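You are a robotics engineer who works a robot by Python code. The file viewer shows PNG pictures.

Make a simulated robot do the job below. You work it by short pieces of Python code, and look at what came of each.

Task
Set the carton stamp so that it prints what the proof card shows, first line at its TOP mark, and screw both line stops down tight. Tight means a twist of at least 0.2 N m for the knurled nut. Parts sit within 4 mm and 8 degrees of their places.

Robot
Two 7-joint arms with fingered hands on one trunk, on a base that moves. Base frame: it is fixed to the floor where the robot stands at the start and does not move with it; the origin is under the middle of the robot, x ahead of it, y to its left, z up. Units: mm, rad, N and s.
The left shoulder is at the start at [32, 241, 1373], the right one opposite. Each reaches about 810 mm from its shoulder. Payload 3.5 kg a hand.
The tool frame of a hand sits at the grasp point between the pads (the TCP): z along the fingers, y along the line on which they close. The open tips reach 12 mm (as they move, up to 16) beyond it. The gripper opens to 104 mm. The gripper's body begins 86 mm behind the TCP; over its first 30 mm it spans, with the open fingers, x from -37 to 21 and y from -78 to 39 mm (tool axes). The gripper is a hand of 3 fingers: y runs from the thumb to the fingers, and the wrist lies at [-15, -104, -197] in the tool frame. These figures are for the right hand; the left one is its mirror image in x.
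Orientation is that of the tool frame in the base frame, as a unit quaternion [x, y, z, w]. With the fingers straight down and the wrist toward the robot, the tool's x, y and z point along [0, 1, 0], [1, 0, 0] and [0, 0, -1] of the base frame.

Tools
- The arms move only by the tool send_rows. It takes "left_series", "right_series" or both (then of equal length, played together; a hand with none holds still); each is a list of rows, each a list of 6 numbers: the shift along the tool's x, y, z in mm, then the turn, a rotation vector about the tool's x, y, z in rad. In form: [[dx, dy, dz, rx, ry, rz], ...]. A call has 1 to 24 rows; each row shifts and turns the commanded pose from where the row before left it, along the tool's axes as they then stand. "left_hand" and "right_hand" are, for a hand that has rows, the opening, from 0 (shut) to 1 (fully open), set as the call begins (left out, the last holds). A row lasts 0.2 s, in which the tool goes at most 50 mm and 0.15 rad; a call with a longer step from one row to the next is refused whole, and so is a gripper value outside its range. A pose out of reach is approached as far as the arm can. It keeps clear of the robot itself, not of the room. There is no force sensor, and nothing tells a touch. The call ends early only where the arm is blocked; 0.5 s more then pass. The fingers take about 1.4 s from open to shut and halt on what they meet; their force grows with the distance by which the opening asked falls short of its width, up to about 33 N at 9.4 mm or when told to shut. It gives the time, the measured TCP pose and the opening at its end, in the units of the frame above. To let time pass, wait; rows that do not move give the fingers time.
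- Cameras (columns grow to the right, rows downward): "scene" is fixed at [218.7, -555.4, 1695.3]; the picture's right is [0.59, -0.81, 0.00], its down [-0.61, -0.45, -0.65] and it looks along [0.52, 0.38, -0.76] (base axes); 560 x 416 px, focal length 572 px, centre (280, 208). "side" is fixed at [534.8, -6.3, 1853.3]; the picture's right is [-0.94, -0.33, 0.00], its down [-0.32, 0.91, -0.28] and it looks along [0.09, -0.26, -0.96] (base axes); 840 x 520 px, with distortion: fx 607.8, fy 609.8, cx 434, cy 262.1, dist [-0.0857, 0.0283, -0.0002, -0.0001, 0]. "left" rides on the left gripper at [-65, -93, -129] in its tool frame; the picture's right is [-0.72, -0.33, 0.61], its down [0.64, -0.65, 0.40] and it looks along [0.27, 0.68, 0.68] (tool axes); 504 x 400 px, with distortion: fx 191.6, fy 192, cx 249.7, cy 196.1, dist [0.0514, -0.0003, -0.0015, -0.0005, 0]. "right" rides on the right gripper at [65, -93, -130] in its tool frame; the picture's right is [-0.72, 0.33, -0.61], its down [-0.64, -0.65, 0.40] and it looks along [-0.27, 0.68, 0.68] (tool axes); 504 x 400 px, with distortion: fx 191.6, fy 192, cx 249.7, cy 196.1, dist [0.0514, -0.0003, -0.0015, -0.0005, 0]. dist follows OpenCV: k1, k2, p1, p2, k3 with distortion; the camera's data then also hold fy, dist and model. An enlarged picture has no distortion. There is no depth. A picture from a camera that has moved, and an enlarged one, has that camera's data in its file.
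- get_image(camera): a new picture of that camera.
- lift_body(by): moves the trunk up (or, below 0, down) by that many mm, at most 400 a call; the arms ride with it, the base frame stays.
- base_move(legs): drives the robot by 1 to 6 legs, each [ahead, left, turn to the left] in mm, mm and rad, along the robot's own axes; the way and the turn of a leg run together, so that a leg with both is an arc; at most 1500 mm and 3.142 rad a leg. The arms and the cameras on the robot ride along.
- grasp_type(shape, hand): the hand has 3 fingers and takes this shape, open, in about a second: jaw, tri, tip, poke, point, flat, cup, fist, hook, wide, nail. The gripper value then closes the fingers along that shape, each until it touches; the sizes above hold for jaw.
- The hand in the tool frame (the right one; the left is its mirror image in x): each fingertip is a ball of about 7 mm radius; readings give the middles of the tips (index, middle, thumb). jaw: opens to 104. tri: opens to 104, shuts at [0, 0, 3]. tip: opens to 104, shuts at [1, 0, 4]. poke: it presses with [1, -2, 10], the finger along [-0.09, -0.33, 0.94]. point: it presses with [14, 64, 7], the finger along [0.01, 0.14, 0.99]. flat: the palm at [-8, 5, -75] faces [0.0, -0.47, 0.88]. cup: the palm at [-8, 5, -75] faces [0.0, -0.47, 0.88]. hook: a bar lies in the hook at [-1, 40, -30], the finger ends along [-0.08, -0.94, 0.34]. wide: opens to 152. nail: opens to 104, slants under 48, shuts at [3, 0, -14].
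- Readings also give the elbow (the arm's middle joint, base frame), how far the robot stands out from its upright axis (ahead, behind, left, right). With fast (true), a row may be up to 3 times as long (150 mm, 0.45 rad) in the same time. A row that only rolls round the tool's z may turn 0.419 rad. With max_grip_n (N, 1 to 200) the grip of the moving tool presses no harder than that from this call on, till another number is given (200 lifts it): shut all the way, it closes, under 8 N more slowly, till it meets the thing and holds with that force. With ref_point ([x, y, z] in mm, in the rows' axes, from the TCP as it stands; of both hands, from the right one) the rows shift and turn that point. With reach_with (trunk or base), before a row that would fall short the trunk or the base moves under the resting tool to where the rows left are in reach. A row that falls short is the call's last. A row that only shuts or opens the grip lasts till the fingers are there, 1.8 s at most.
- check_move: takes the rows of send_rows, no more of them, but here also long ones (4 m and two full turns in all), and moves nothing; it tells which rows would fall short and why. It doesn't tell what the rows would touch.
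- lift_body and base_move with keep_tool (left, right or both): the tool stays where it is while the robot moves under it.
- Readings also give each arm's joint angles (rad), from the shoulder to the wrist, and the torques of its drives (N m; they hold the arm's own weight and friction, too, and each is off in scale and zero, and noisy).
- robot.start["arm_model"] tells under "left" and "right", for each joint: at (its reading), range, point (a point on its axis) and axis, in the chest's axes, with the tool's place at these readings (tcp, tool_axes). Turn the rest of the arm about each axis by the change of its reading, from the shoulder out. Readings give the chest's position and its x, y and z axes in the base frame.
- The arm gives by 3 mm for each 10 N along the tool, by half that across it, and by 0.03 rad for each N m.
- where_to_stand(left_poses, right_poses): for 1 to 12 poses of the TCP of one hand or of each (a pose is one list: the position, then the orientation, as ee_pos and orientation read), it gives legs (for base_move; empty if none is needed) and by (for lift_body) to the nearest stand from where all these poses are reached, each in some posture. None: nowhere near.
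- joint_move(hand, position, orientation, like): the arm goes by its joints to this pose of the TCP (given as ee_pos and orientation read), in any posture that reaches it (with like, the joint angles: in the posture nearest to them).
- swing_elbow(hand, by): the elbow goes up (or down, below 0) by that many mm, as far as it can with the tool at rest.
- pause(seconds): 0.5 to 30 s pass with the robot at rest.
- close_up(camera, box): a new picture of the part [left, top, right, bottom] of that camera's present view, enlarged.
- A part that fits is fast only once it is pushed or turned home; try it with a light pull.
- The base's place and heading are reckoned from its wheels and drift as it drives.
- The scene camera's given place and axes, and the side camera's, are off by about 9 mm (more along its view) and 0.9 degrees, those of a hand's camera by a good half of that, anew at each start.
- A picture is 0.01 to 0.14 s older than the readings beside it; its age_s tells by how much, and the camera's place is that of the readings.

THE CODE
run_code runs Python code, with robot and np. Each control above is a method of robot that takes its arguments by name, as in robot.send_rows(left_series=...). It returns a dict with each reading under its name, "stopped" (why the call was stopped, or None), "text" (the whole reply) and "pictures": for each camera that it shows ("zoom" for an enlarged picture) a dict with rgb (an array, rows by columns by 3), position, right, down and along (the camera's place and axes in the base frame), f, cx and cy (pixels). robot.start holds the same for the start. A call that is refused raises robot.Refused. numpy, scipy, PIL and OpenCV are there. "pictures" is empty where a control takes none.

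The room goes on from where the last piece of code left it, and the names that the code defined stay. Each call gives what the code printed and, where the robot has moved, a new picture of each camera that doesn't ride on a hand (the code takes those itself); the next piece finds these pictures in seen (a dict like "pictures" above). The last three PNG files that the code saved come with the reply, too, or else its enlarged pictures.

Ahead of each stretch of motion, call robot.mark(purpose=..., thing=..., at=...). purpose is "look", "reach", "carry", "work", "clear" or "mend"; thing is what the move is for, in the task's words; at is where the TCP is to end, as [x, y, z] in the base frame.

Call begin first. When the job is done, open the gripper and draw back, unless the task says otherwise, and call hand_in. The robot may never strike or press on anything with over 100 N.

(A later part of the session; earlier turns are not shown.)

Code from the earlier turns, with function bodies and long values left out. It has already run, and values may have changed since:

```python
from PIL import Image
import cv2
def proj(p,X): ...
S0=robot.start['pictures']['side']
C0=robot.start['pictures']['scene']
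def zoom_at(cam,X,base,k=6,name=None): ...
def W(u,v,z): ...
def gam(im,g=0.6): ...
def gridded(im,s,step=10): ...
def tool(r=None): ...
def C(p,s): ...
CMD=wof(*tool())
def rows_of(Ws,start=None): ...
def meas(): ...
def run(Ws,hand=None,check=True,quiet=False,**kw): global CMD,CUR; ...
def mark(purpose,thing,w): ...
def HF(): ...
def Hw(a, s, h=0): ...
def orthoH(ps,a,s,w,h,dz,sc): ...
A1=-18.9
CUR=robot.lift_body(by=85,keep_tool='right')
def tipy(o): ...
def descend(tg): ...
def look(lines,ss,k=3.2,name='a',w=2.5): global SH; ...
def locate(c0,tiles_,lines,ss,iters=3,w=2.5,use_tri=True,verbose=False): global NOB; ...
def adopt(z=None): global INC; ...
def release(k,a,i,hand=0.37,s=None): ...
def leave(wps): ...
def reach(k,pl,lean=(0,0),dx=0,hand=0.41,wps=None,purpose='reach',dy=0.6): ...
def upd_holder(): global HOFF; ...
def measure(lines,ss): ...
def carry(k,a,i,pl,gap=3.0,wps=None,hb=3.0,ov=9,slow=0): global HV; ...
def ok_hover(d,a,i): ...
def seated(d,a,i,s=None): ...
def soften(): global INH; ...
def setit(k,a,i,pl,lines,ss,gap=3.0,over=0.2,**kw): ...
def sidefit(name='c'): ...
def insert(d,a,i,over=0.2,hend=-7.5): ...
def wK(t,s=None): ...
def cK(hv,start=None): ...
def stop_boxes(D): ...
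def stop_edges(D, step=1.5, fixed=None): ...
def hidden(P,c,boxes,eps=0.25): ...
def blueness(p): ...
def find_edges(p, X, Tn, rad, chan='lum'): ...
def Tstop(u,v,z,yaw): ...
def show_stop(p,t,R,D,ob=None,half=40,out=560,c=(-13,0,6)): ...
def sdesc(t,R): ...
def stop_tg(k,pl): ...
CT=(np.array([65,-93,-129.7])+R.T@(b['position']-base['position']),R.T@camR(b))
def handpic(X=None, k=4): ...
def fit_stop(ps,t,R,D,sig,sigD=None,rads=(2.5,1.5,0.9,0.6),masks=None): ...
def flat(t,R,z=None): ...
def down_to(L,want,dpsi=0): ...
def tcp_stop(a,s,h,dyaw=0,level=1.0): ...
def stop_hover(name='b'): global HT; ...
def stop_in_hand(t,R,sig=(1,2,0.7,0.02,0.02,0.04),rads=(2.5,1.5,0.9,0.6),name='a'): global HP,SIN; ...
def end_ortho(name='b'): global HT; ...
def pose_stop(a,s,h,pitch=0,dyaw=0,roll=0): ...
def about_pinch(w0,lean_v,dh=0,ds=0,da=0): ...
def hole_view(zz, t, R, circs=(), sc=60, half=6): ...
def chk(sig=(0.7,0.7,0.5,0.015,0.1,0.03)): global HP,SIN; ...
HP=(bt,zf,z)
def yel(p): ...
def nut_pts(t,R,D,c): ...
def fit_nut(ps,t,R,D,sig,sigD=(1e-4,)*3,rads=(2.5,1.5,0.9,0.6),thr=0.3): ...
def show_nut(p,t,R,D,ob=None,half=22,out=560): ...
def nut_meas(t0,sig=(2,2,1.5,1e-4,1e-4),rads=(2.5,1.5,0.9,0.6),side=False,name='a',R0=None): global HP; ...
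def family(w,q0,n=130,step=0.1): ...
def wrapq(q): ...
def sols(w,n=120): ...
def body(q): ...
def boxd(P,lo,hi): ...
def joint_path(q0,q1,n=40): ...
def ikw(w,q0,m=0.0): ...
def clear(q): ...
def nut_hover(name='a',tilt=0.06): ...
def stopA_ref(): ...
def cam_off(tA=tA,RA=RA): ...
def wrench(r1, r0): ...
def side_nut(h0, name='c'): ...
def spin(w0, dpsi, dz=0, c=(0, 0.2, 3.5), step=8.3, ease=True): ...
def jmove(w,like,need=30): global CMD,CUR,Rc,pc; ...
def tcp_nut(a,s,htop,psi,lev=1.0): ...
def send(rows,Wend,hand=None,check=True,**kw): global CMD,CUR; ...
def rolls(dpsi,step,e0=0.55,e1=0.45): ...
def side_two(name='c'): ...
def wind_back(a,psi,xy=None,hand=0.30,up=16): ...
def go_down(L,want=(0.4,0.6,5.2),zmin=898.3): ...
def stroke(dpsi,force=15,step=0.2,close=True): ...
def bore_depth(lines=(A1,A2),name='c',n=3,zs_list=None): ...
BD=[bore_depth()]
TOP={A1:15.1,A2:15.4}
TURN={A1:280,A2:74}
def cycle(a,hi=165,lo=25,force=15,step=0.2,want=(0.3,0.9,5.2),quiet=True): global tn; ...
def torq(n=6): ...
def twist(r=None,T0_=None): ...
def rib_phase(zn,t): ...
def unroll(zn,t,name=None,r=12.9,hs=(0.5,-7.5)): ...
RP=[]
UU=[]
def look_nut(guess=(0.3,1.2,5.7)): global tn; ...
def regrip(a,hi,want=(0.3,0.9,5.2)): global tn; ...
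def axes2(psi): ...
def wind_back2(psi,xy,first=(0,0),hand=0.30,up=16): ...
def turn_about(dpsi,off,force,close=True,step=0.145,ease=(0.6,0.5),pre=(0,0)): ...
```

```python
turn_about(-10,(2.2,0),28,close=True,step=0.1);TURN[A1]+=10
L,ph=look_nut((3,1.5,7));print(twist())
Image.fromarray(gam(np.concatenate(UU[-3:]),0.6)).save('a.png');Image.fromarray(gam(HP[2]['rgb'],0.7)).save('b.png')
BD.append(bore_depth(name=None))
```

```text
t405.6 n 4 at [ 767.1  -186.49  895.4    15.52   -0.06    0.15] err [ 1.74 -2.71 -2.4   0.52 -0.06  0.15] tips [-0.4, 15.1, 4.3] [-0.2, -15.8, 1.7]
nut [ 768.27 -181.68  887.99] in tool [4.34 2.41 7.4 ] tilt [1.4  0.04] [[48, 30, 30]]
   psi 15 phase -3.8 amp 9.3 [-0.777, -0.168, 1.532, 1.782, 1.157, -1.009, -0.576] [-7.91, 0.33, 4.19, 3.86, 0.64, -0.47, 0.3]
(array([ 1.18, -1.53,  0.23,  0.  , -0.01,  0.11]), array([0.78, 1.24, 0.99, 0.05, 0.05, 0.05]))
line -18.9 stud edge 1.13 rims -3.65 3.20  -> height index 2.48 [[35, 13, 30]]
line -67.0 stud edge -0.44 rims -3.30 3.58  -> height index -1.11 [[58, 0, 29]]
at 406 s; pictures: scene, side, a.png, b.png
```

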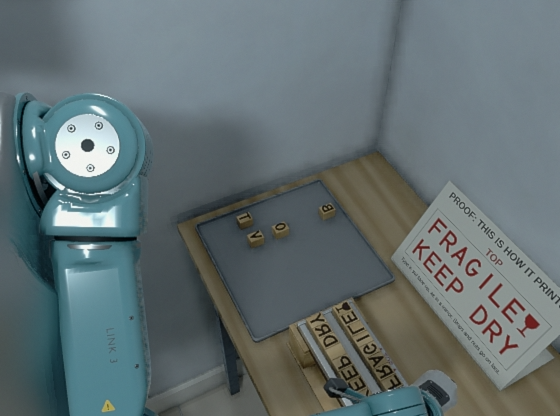

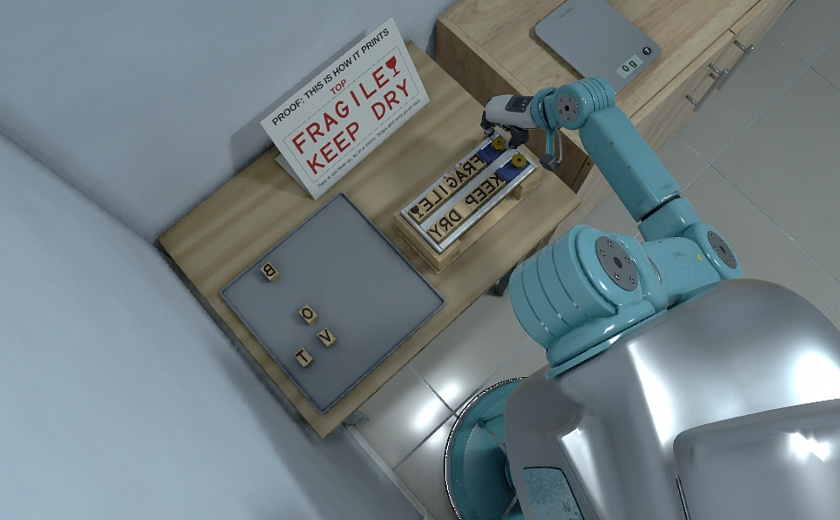

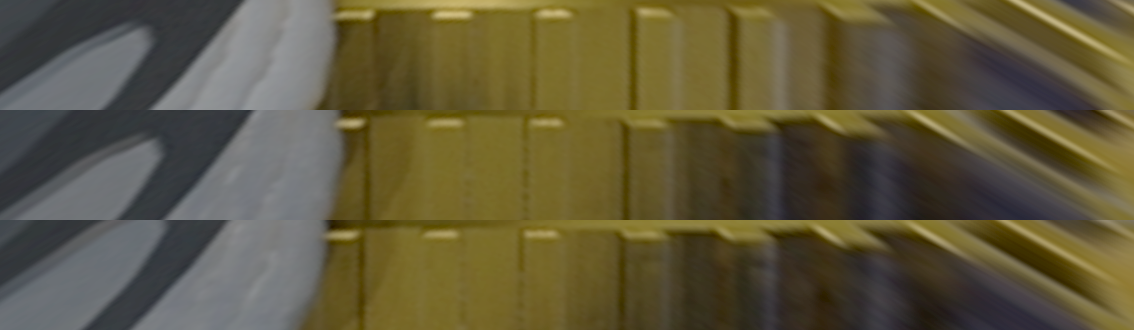

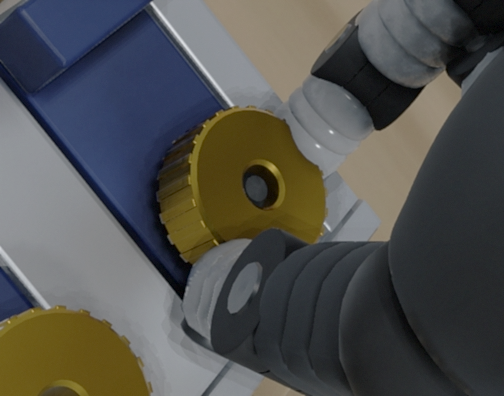

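```python
def cval(r=None):
    t=(r or CUR)['right_joint torques'];return t[6]+0.182*t[5]
TOP[A1]=11.5;WANT=(0.1,0.7,4.8)
mark('work','knurled nut of line 1',[766,-181,897.8])
wind_back2(167,np.array([766.3,-181.2]),first=(0.3,1.5))
tn,Rn=nut_meas(W(*Hw(A1-0.5,-93.3,11.3)),sig=(2,2,1.0,0.02,0.02),name='b');p,R=tool();go_down(R.T@(tn-p),WANT,zmin=897.5)
L,ph=look_nut((1,1,5.6))
turn_about(-67.5,(0.6,0),15,pre=(0,0) if abs(L[0]-0.9)<0.9 else (L[0]-0.9,0));TURN[A1]+=67.5
L,ph=look_nut((1,1,6));print('c',cval())
Image.fromarray(gam(np.concatenate(UU[-2:]),0.6)).save('a.png');Image.fromarray(gam(HP[2]['rgb'],0.7)).save('b.png')
```

```text
t408.3 n 11 at [ 767.61 -180.58  913.    167.5     0.09   -0.07] err [ 1.31  0.62 -0.8   0.5   0.09 -0.07] tips [0.0, 22.8, 3.4] [-0.8, -23.8, 2.6]
nut [ 765.76 -180.05  890.52] in tool [-0.1   1.89 22.49] tilt [-1.72 -0.46] [[59, 39, 30]]
move [ -1.14   0.47 -17.69] z 897.5
t409.2 n 3 at [ 764.37 -181.49  897.7   167.35    0.09   -0.07] err [-0.79 -0.76  0.2   0.35  0.09 -0.07] w 28.8 [0.0, 22.8, 3.4] [-0.8, -23.8, 2.6]
nut [ 764.05 -181.46  891.71] in tool [0.05 0.31 5.99] tilt [-1.25 -0.61] [[63, 35, 29]]
   psi 167 phase -1.8 amp 11.1 [-1.035, 0.59, 1.061, 1.19, 1.466, -1.847, -2.831] [-6.83, 5.11, 4.62, 1.23, 0.14, -0.53, 0.08]
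t412.5 n 11 at [ 772.56 -179.67  896.6    99.64   -0.51    0.07] err [ 6.95  1.54 -0.9   0.14 -0.51  0.07] tips [1.0, 13.6, 2.7] [-1.6, -16.9, 3.3]
nut [ 773.32 -178.19  890.87] in tool [-0.94  1.35  5.73] tilt [0.08 0.09] [[2, 5, 3]]
   psi 99 phase 1.4 amp 3.5 [-0.941, 0.34, 1.368, 1.161, 1.658, -1.639, -2.014] [-9.71, -0.03, 2.97, 0.82, 0.09, -2.54, 0.57]
c 0.10771999999999998
at 413 s; pictures: scene, side, a.png, b.png
```

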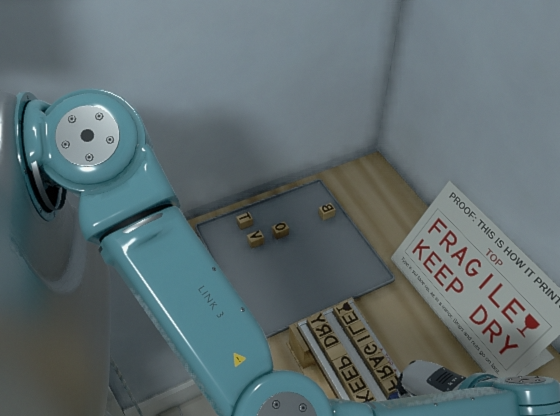

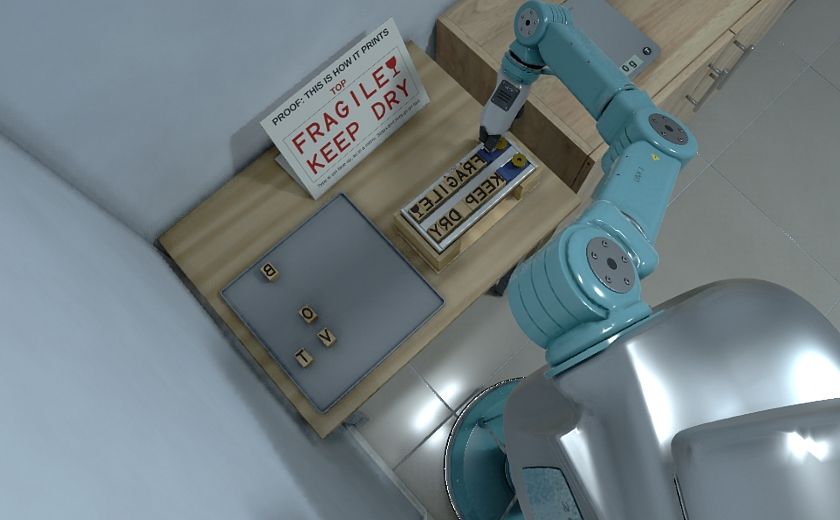

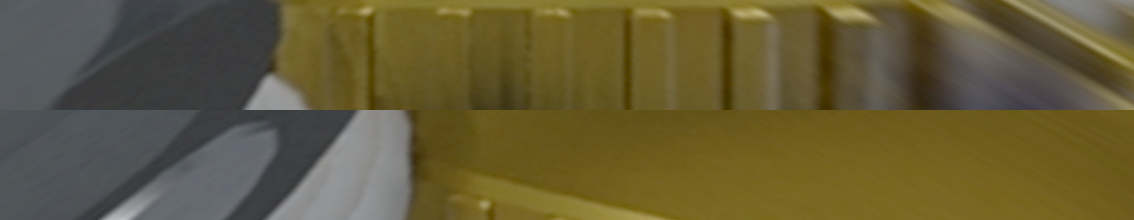

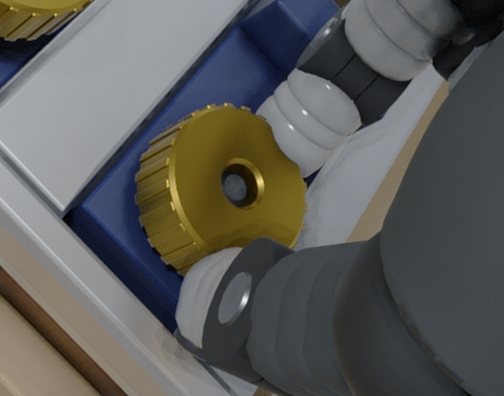

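```python
L,ph=look_nut((6,1.5,6));print(CUR['right_fingertips'])
bt,zf,zn=HP;p,R=tool()
z2=zf(p+R@[3,-8,10],5.0)
Image.fromarray(gam(z2['rgb'],0.7)).resize((1008,800),Image.BICUBIC).save('b.png')
Image.fromarray(gam(np.concatenate([UU[-3],UU[-1]]),0.6)).save('a.png')
zs=C(zoom_at('side',W(*Hw(-30,-94,10)),C(S0,'side'),6),'side')
Image.fromarray(gam(zs['rgb'],0.75)).save('c.png')
for x in RP:print(x[0],np.round(x[1],1),x[4],round(x[4][6]+0.182*x[4][5],2))
```

```text
nut [ 766.96 -180.65  890.14] in tool [ 5.74 -0.    6.41] tilt [0.7  1.19] [[45, 44, 30]]
   psi 99 phase -6.0 amp 12.9 [-0.941, 0.34, 1.368, 1.161, 1.658, -1.639, -2.014] [-9.71, -0.03, 2.97, 0.82, 0.09, -2.54, 0.57]
[[1.0, 13.6, 2.7], [-9.3, -3.2, -58.5], [-1.6, -16.9, 3.3]]
120.0 -0.5 [-8.54, 6.2, 5.56, 2.64, 0.62, 0.09, -0.05] -0.03
73.0 4.8 [-9.2, 5.16, 6.81, 2.9, 0.53, 1.12, -0.16] 0.04
167.0 -5.8 [-6.58, 4.73, 4.56, 1.42, 0.17, -0.51, 0.11] 0.02
104.99999999999999 1.2 [-9.63, 3.36, 4.46, 1.81, 0.24, -0.73, 0.21] 0.08
67.49999999999997 -1.8 [-9.94, 1.08, 4.15, 2.56, 0.5, -1.49, 0.32] 0.05
24.999999999999954 -3.1 [-7.81, 0.7, 3.58, 3.75, 0.91, -0.77, 0.33] 0.19
14.999999999999952 -3.8 [-7.91, 0.33, 4.19, 3.86, 0.64, -0.47, 0.3] 0.21
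167.0 -1.8 [-6.83, 5.11, 4.62, 1.23, 0.14, -0.53, 0.08] -0.02
99.49999999999994 1.4 [-9.71, -0.03, 2.97, 0.82, 0.09, -2.54, 0.57] 0.11
99.49999999999994 -6.0 [-9.71, -0.03, 2.97, 0.82, 0.09, -2.54, 0.57] 0.11
at 413 s; pictures: b.png, a.png, c.png
```

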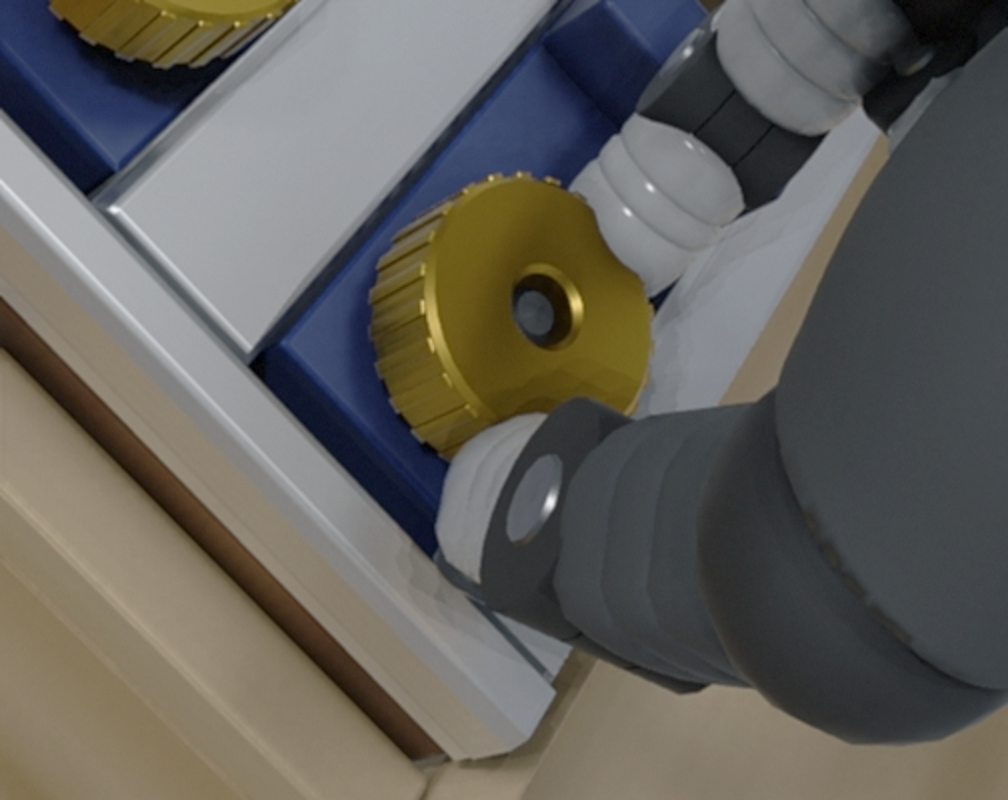

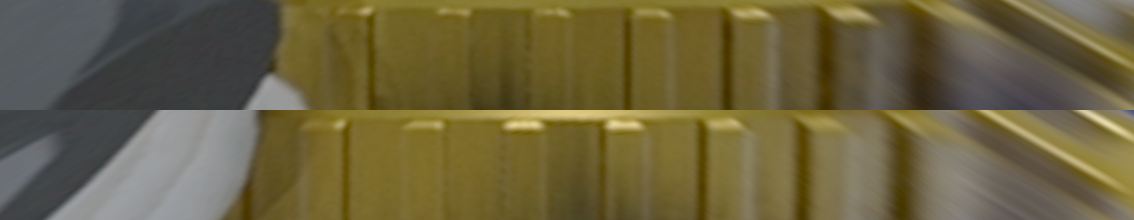

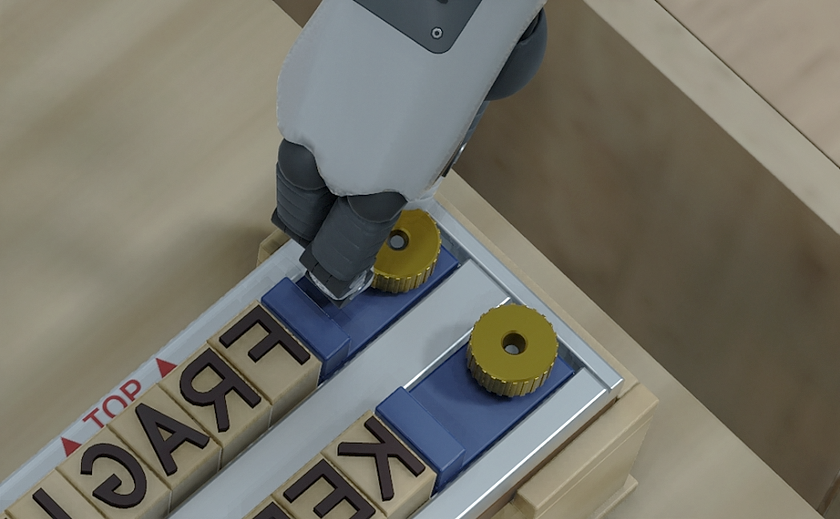

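```python
w1=CMD.copy();w1[:2]+=axes2(CMD[3])@[0,1.0];w1[2]+=0.6;w2=CMD.copy();w2[2]=899.0
mark('mend','knurled nut of line 1',w2)
run([w1,w2],hand=0.25,check=False)
L,ph=look_nut((0.5,1,7.2));print('c',cval())
Image.fromarray(gam(HP[2]['rgb'],0.7)).save('b.png')
print(bore_depth(lines=(A1,)))
```

```text
t413.4 n 2 at [ 766.34 -181.81  898.7    99.64    0.15   -0.07] err [ 0.73 -0.59 -0.3   0.14  0.15 -0.07] w 22.4 [0.1, 18.3, 3.5] [-1.9, -19.8, 3.6]
nut [ 765.99 -181.31  890.81] in tool [0.25 0.54 7.89] tilt [-0.08  1.24] [[52, 39, 30]]
   psi 99 phase -7.0 amp 8.9 [-0.944, 0.333, 1.37, 1.166, 1.66, -1.646, -2.009] [-9.51, 4.11, 4.48, 2.42, 0.46, -0.45, 0.02]
c -0.0619
line -18.9 stud edge -1.75 rims -4.03 3.23  -> height index -2.47 [[21, 10, 8]]
[-2.47]
at 413 s; pictures: scene, side, b.png, c.png
```

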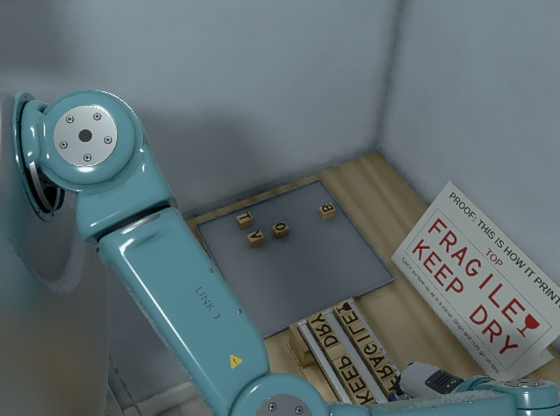

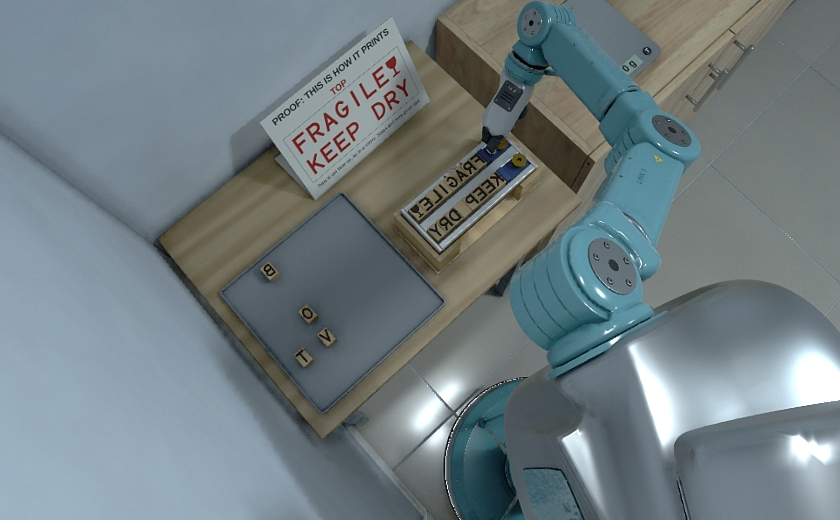

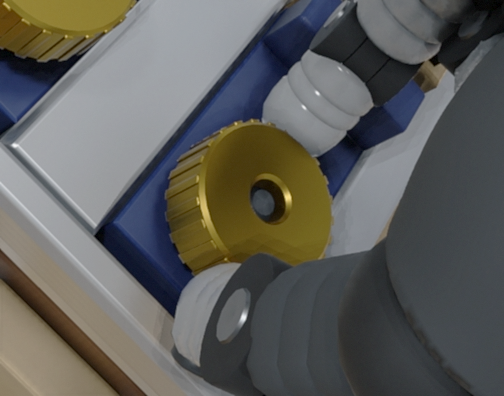

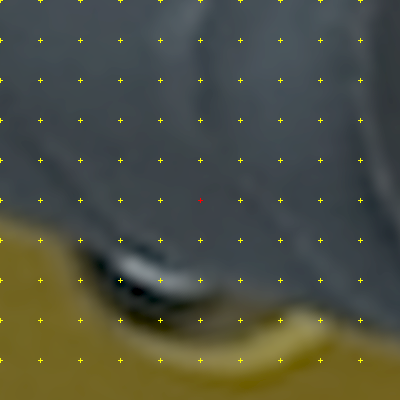

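```python
mark('work','knurled nut of line 1',CMD)
turn_about(-37.5,(0.2,0),15);TURN[A1]+=37.5
L,ph=look_nut((1,1,7.8));print('c',cval())
Image.fromarray(gam(np.concatenate(UU[-2:]),0.6)).save('a.png');Image.fromarray(gam(HP[2]['rgb'],0.7)).save('b.png')
print(bore_depth())
```

```text
t415.3 n 7 at [ 766.34 -181.81  898.5    62.32    0.23    0.11] err [ 0.75 -0.47 -0.5   0.32  0.23  0.11] tips [2.5, 15.2, 3.2] [-4.9, -17.1, 3.1]
nut [ 767.14 -181.59  890.44] in tool [-0.63  0.6   8.06] tilt [ 1.35 -0.22] [[41, 34, 29]]
   psi 62 phase 0.9 amp 8.4 [-0.899, 0.093, 1.471, 1.426, 1.606, -1.349, -1.45] [-8.75, 3.2, 5.3, 2.76, 0.81, 0.02, 0.14]
c 0.14364000000000002
line -18.9 stud edge 1.18 rims -3.65 3.17  -> height index 2.60 [[36, 7, 30]]
line -67.0 stud edge -0.39 rims -3.23 3.55  -> height index -1.06 [[61, 0, 29]]
[ 2.6  -1.06]
at 415 s; pictures: scene, side, a.png, b.png, c.png
```

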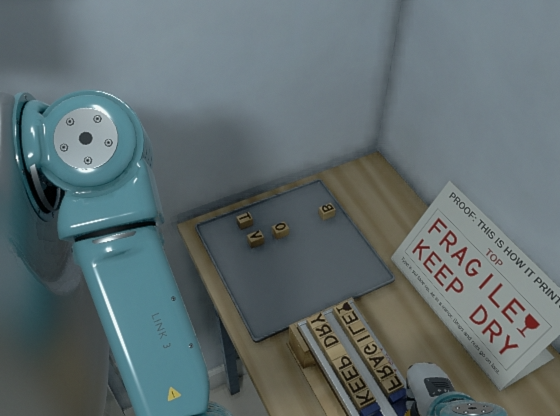

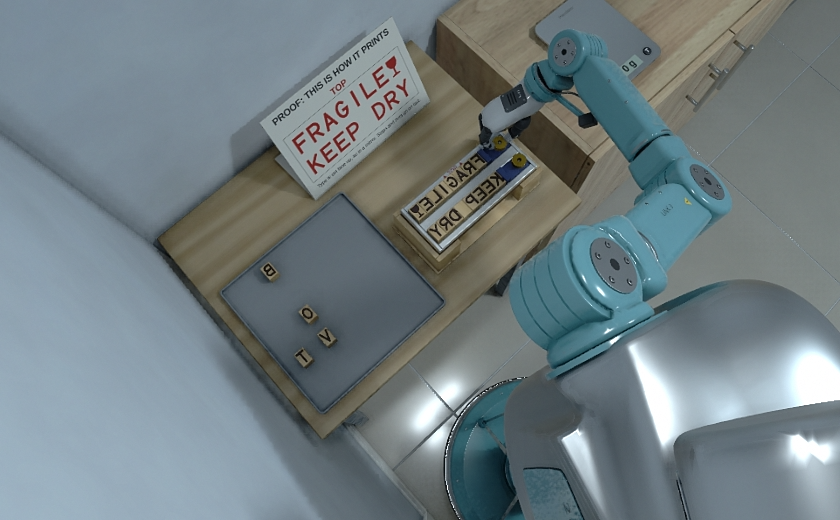

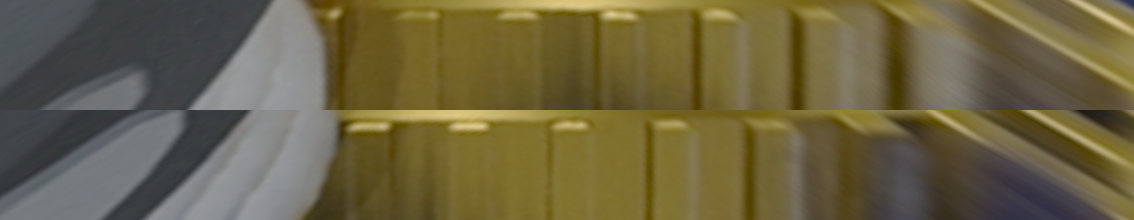

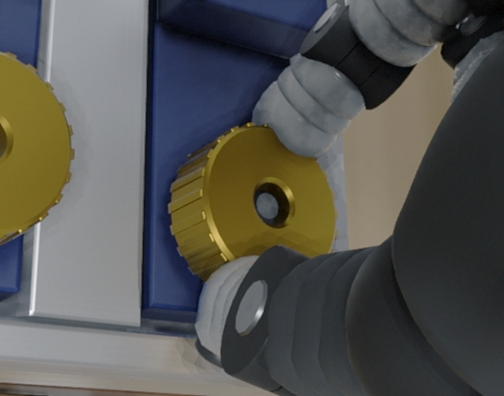

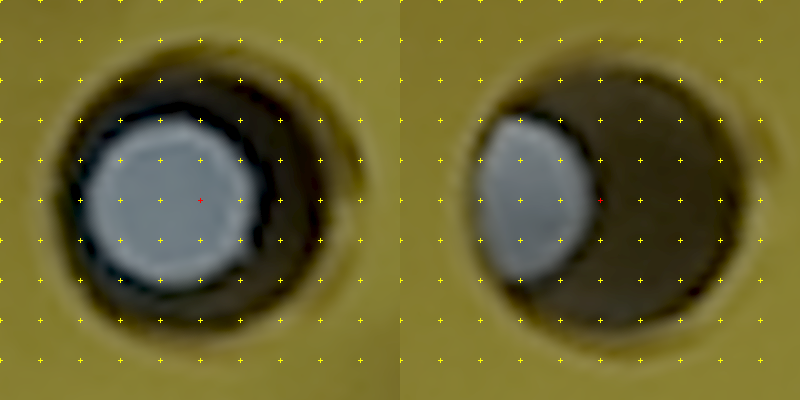

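```python
def tighten(dpsi,off=(0,0),dz=0,force=200,step=0.11,close=True):
    w0=CMD.copy();c=w0[:2]+axes2(w0[3])@np.array(off);rs=rolls(dpsi,step,0.7,0.5);Ws=[w0] if close else [];ps=w0[3]
    for r in rs:
        ps-=np.degrees(r[5]);w=w0.copy();w[3]=ps;w[:2]=c-axes2(ps)@np.array(off);w[2]+=dz*(ps-w0[3])/dpsi;Ws.append(w)
    rows=list(rows_of(Ws))
    if close:rows[0]=[0]*6
    send(rows,Ws[-1],hand=0.0,max_grip_n=force)
tighten(-37,off=(-0.5,0),dz=-1.0)
L,ph=look_nut((0,1,7.8));print('c',cval(),twist())
Image.fromarray(gam(np.concatenate(UU[-3:]),0.6)).save('a.png');Image.fromarray(gam(HP[2]['rgb'],0.7)).save('b.png')
BD.append(bore_depth())
```

```text
t417.4 n 8 at [ 770.05 -183.93  906.3    25.11   -1.01    0.58] err [ 4.23 -2.8   8.3   0.11 -1.01  0.58] tips [-0.4, 14.1, 3.8] [-5.0, 0.8, -1.0]
nut [ 769.16 -183.25  898.3 ] in tool [ 1.12 -0.61  7.97] tilt [ 0.26 -0.69] [[0, 24, 6]]
   psi 25 phase -0.4 amp 0.4 [-0.836, -0.126, 1.504, 1.74, 1.302, -1.025, -0.757] [-5.25, -2.19, -0.77, 0.42, 0.0, -1.82, 0.21]
c -0.12123999999999999 (array([ 2.92, -1.42, 15.88,  0.  ,  0.  ,  0.09]), array([0.86, 1.11, 1.  , 0.05, 0.05, 0.06]))
line -18.9 stud edge 0.99 rims -3.75 3.02  -> height index 2.47 [[16, 13, 30]]
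line -67.0 stud edge -0.53 rims -3.27 3.50  -> height index -1.23 [[59, 1, 30]]
at 418 s; pictures: scene, side, a.png, b.png, c.png
```

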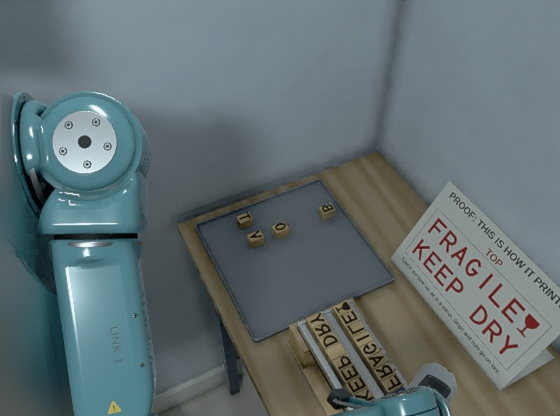

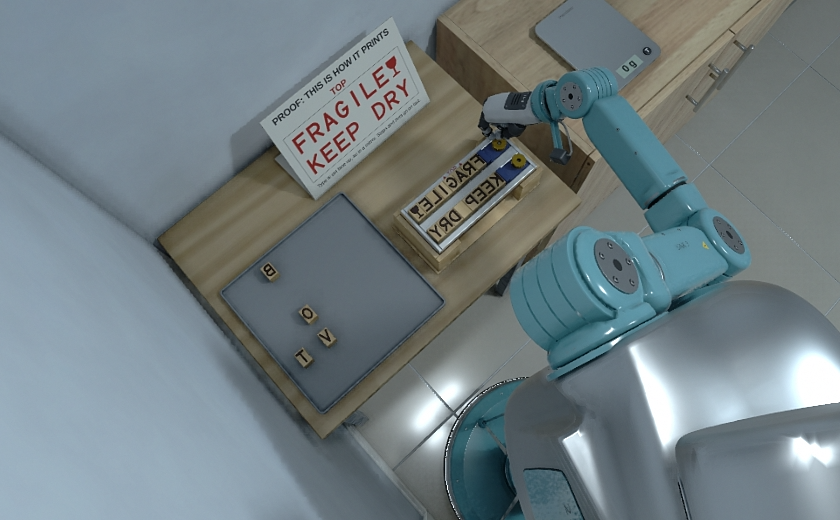

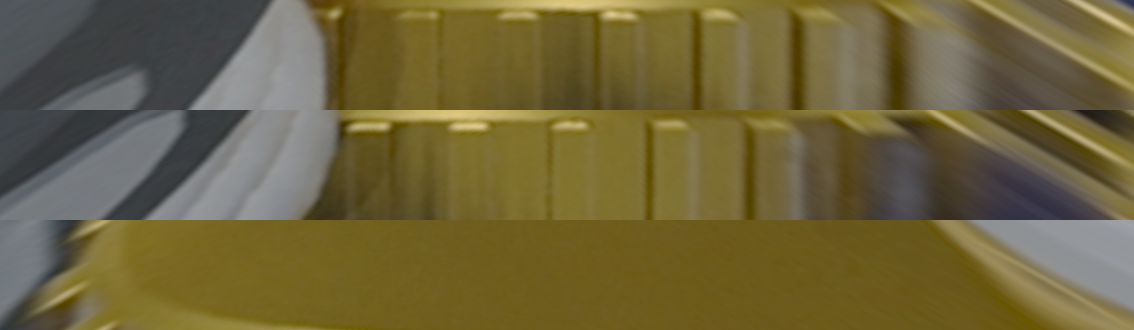

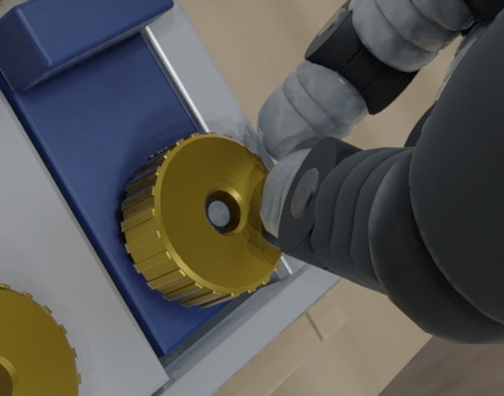

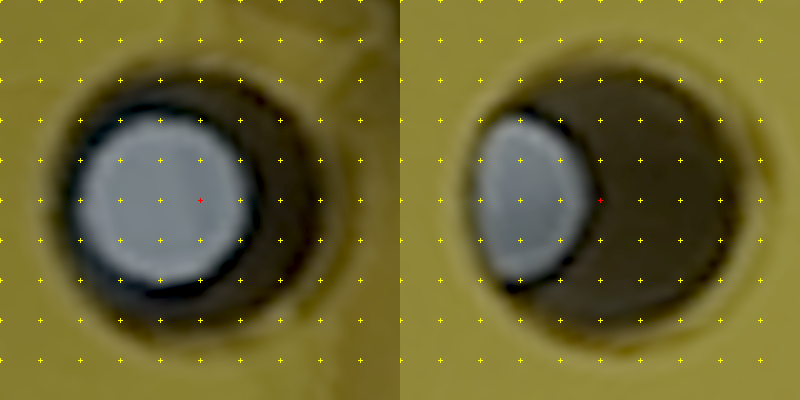

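```python
L,ph=look_nut((4,-2,15.3));print(CUR['right_fingertips'],CUR['right_grip_width'])
bt,zf,zn=HP;p,R=tool();zn=zf(p+R@[0,2,8],6);im=np.ascontiguousarray(gam(zn['rgb'],0.7))
zs=C(zoom_at('side',W(*Hw(-19,-94,10)),C(S0,'side'),6),'side');im2=np.ascontiguousarray(gam(zs['rgb'],0.7))
for tp in np.array(CUR['right_fingertips'])[[0,2]]:
    X=p+R@tp
    for z_,i_ in ((zn,im),(zs,im2)):
        q=proj(z_,X);rr=7*z_['f']/((X-z_['position'])@z_['along']);cv2.circle(i_,tuple(int(x) for x in q),int(rr),(255,0,0),1)
Image.fromarray(im).resize((1008,800),Image.BICUBIC).save('b.png')
c=proj(zs,p).astype(int);Image.fromarray(im2[c[1]-130:c[1]+130,c[0]-160:c[0]+160]).resize((960,780),Image.BICUBIC).save('a.png')
zc=C(zoom_at('scene',W(*Hw(-19,-70,20)),C(C0,'scene'),6),'scene');Image.fromarray(gam(zc['rgb'],0.8)).save('c.png')
print(CT[0])
```

```text
nut [ 768.59 -181.29  891.32] in tool [ 3.25 -0.38 14.92] tilt [0.53 0.71] [[26, 40, 30]]
   psi 25 phase 7.4 amp 15.8 [-0.836, -0.126, 1.504, 1.74, 1.302, -1.025, -0.757] [-5.25, -2.19, -0.77, 0.42, 0.0, -1.82, 0.21]
[[-0.4, 14.1, 3.8], [-7.9, -3.6, -49.1], [-5.0, 0.8, -1.0]] 9.0
[  64.31  -96.6  -130.29]
at 418 s; pictures: b.png, a.png, c.png
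```

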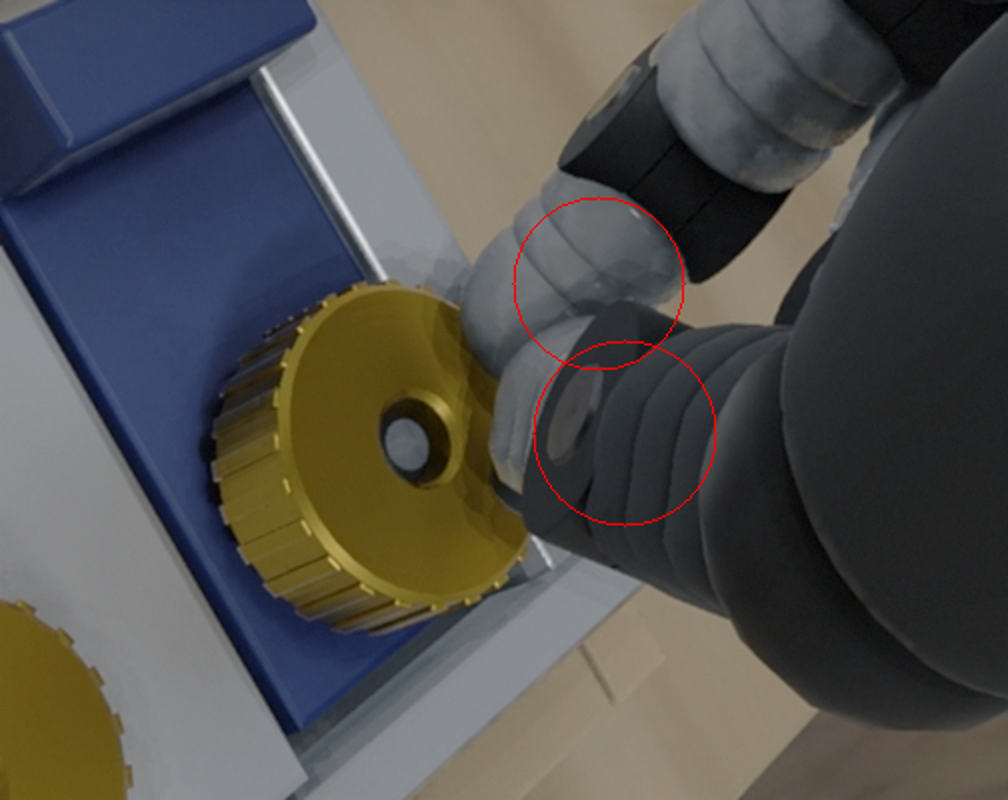

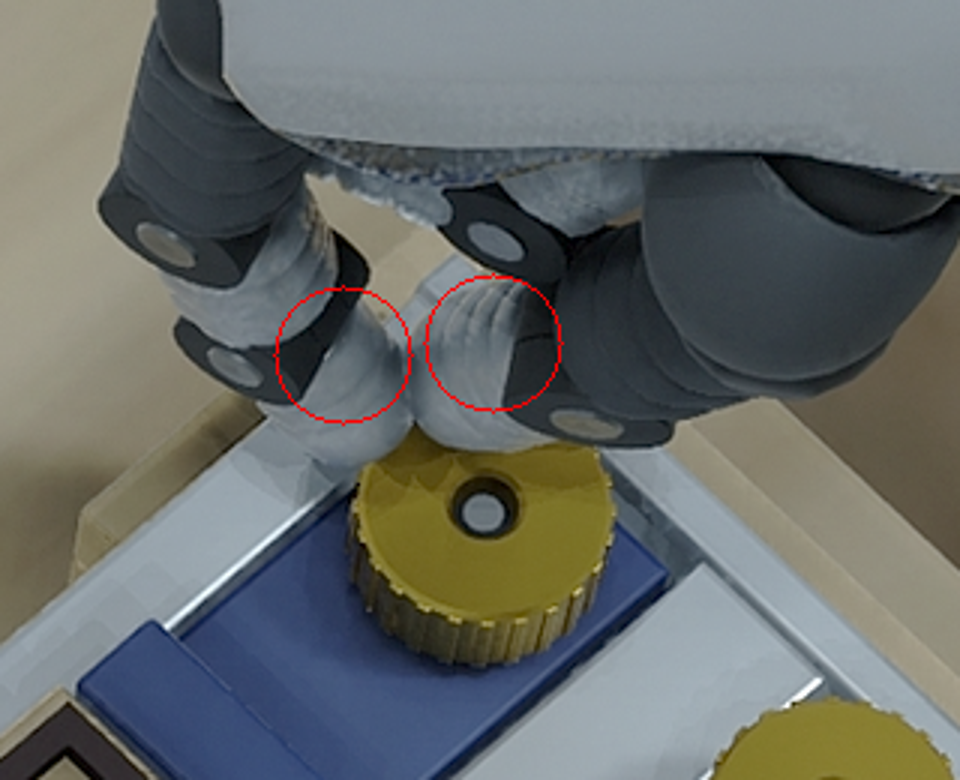

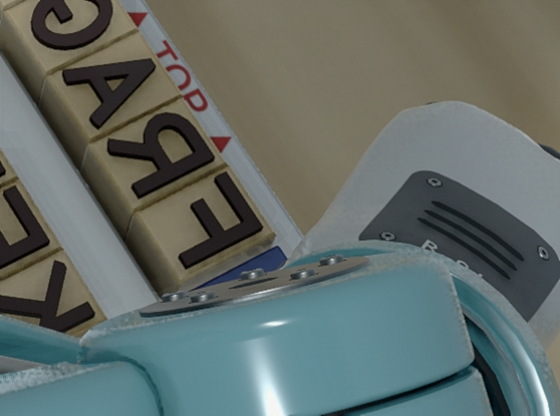

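```python
print(HF())
bt,zf,_=HP
zh=[zf(W(*Hw(-40,-108,0)),6)];zs=[C(zoom_at('side',W(*Hw(-40,-105,0)),C(S0,'side'),6),'side')]
ims=[np.concatenate([gridded(gam(orthoH(z_,-38,-106,34,24,h,14),0.8),14,2) for z_ in (zh,zs)],1) for h in (0,3)]
Image.fromarray(np.concatenate(ims,0)).save('a.png')
for d in (20,30,40,55,70):
    print(d,robot.check_move(right_series=[[0,0,0,0,0,float(np.radians(d))]])['text'][:330])
print(robot.start['arm_model']['right'])
```

```text
(array([783.72, -88.06, 879.73]), np.float64(0.9004179507379593))
20 every row is in reach
right fingertips at the last pose, as now bent (base frame): [[604.0, -518.0, 894.0], [587.0, -523.0, 945.0], [595.0, -522.0, 898.0]]
30 every row is in reach
right fingertips at the last pose, as now bent (base frame): [[604.0, -520.0, 894.0], [586.0, -522.0, 945.0], [594.0, -522.0, 898.0]]
40 every row is in reach
right fingertips at the last pose, as now bent (base frame): [[603.0, -522.0, 894.0], [585.0, -520.0, 945.0], [593.0, -522.0, 898.0]]
55 every row is in reach
right fingertips at the last pose, as now bent (base frame): [[601.0, -524.0, 894.0], [584.0, -518.0, 945.0], [592.0, -522.0, 898.0]]
70 every row is in reach
right fingertips at the last pose, as now bent (base frame): [[599.0, -525.0, 894.0], [584.0, -515.0, 945.0], [590.0, -521.0, 898.0]]
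{'at': [0.1021, 0.91874, 0.03822, 2.11586, 0.77266, -1.39015, 0.40963], 'range': [[-1.15192, 2.96706], [-0.40143, 2.56563], [-2.56563, 2.56563], [0.03491, 2.51327], [-2.86234, 2.86234], [-2.00713, 2.00713], [-3.00197, 3.00197]], 'point': [[20.0, -173.5, 0.0], [20.0, -240.5, 0.0], [25.6, -312.4, -54.6], [67.1, -480.9, -178.3], [156.0, -465.8, -153.2], [310.4, -391.6, -72.6], [344.9, -391.6, -115.4]], 'axis': [[0.0, -1.0, 0.0], [-0.9948, 0.0, -0.1019], [0.0618, -0.7948, -0.6037], [-0.1189, -0.6064, 0.7862], [0.8153, 0.3924, 0.4259], [0.3104, -0.917, 0.2505], [0.6274, -0.0003, -0.7787]], 'slides': [False, False, False, False, False, False, False], 'tcp': [421.2, -376.6, -266.3], 'tool_axes': [[-0.0004, 1.0, -0.0007], [0.9995, 0.0004, 0.0324], [0.0324, -0.0007, -0.9995]]}
at 418 s; pictures: scene, side, a.png
```

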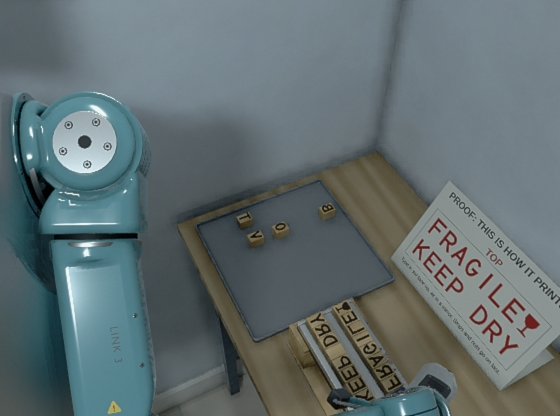

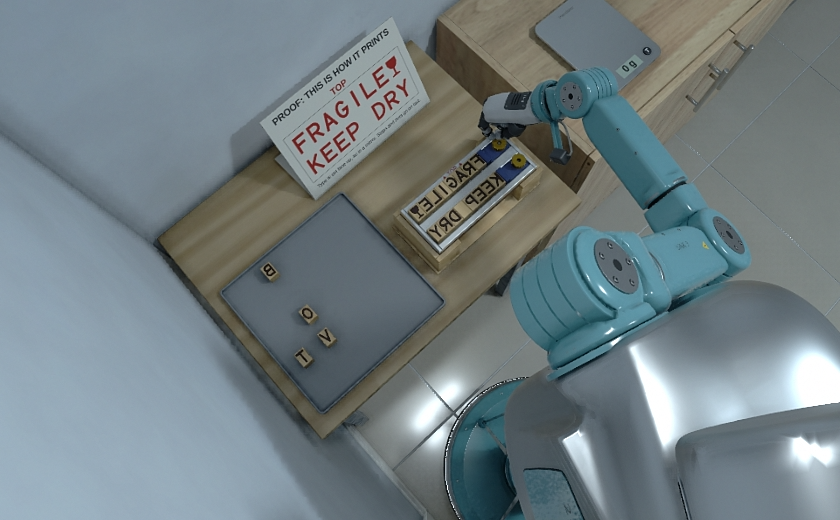

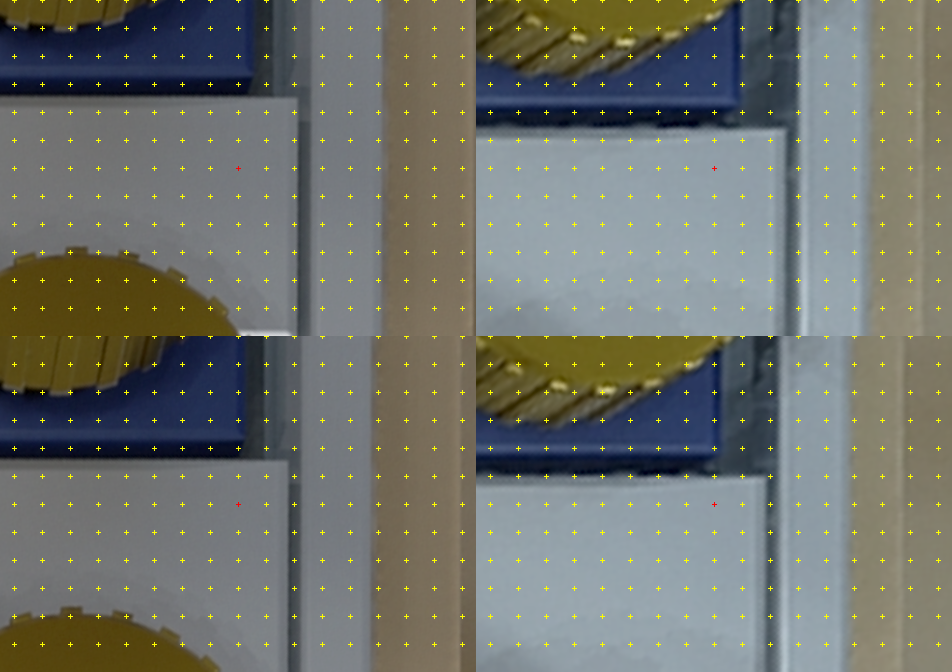

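```python
w1=CMD+[0,0,13,0,0,0];w2=CMD+[0,0,16,6,0,0];w2[:2]=[766.4,-181.6];w3=w2.copy();w3[3]=41;w4=w2.copy();w4[3]=48;w4[2]=911.5
mark('mend','knurled nut of line 1',[766.4,-181.6,895.8])
run([w1,w2,w3,w4] if False else [w1,w2,w2+[0,0,0,8,0,0],w4-[0,0,-1,2,0,0]*1 if False else w4-np.array([0,0,-1,2,0,0]),w4],hand=0.285)
L,ph=look_nut((0,1,20.5));print('c',cval())
Image.fromarray(gam(HP[2]['rgb'],0.7)).save('b.png')
print(bore_depth())
```

```text
t419.1 n 5 at [ 767.84 -180.57  909.1    48.16   -0.14   -0.21] err [ 1.44  1.03 -2.4   0.16 -0.14 -0.21] w 30.8 [0.1, 22.0, 4.7] [0.0, -23.0, 3.5]
nut [ 767.94 -179.79  889.02] in tool [ 0.43  0.57 20.08] tilt [1.28 0.2 ] [[58, 33, 30]]
   psi 48 phase 0.5 amp 14.3 [-0.902, -0.002, 1.491, 1.571, 1.555, -1.216, -1.194] [-9.63, 3.37, 5.25, 2.96, 0.55, 0.05, 0.09]
c 0.0991
line -18.9 stud edge 1.24 rims -3.48 3.33  -> height index 2.40 [[57, 3, 30]]
line -67.0 stud edge -0.40 rims -3.17 3.60  -> height index -1.18 [[61, 0, 30]]
[ 2.4  -1.18]
at 419 s; pictures: scene, side, b.png, c.png
```

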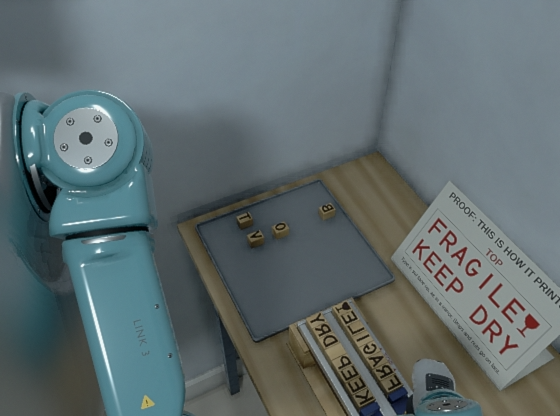

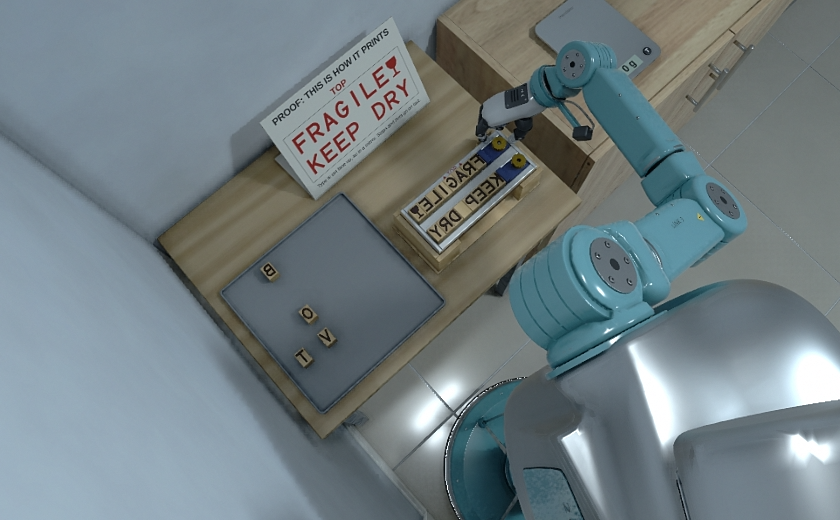

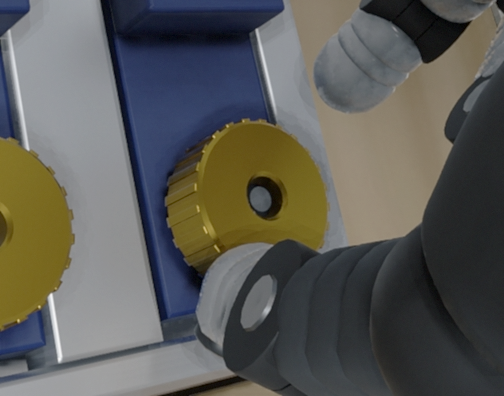

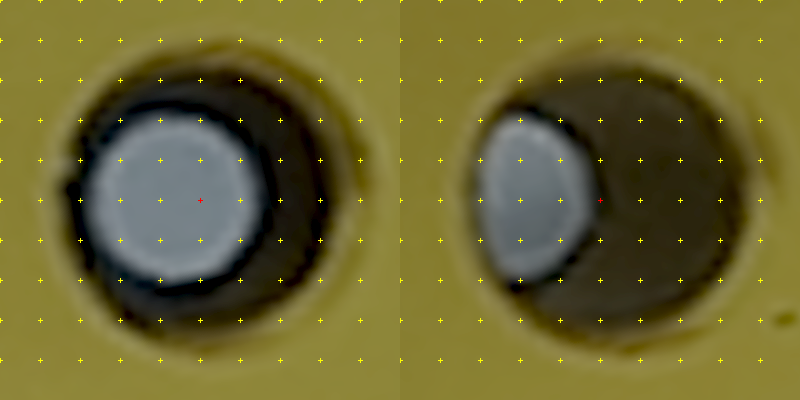

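```python
def phi(ph): return (ph-meas()[3])%15
go_down(L,(0.3,0.8,4.4),zmin=895.6)
L,ph=look_nut((0.3,0.8,4.6));print('c',cval(),'Phi',phi(ph));Tref=np.array(CUR['right_joint torques'])
Image.fromarray(gam(HP[2]['rgb'],0.7)).save('a.png')
zs=C(zoom_at('side',W(*Hw(-19,-94,10)),C(S0,'side'),6),'side');Image.fromarray(gam(zs['rgb'],0.75)).save('c.png')
```

```text
move [ -0.21  -0.03 -15.68] z 895.8156594513191
t419.9 n 3 at [ 767.01 -181.57  896.6    48.06   -0.13   -0.1 ] err [ 0.82  0.05  0.78  0.06 -0.13 -0.1 ] w 31.0 [0.1, 22.0, 4.7] [0.0, -23.0, 3.5]
nut [ 766.48 -180.44  891.99] in tool [1.15 0.48 4.62] tilt [ 1.48 -0.92] [[65, 32, 29]]
   psi 48 phase 0.3 amp 14.5 [-0.881, 0.002, 1.478, 1.532, 1.546, -1.201, -1.225] [-8.04, 3.16, 4.01, 2.99, 0.39, 0.09, 0.1]
c 0.11638000000000001 Phi 12.271674002659068
at 420 s; pictures: scene, side, a.png, c.png
```

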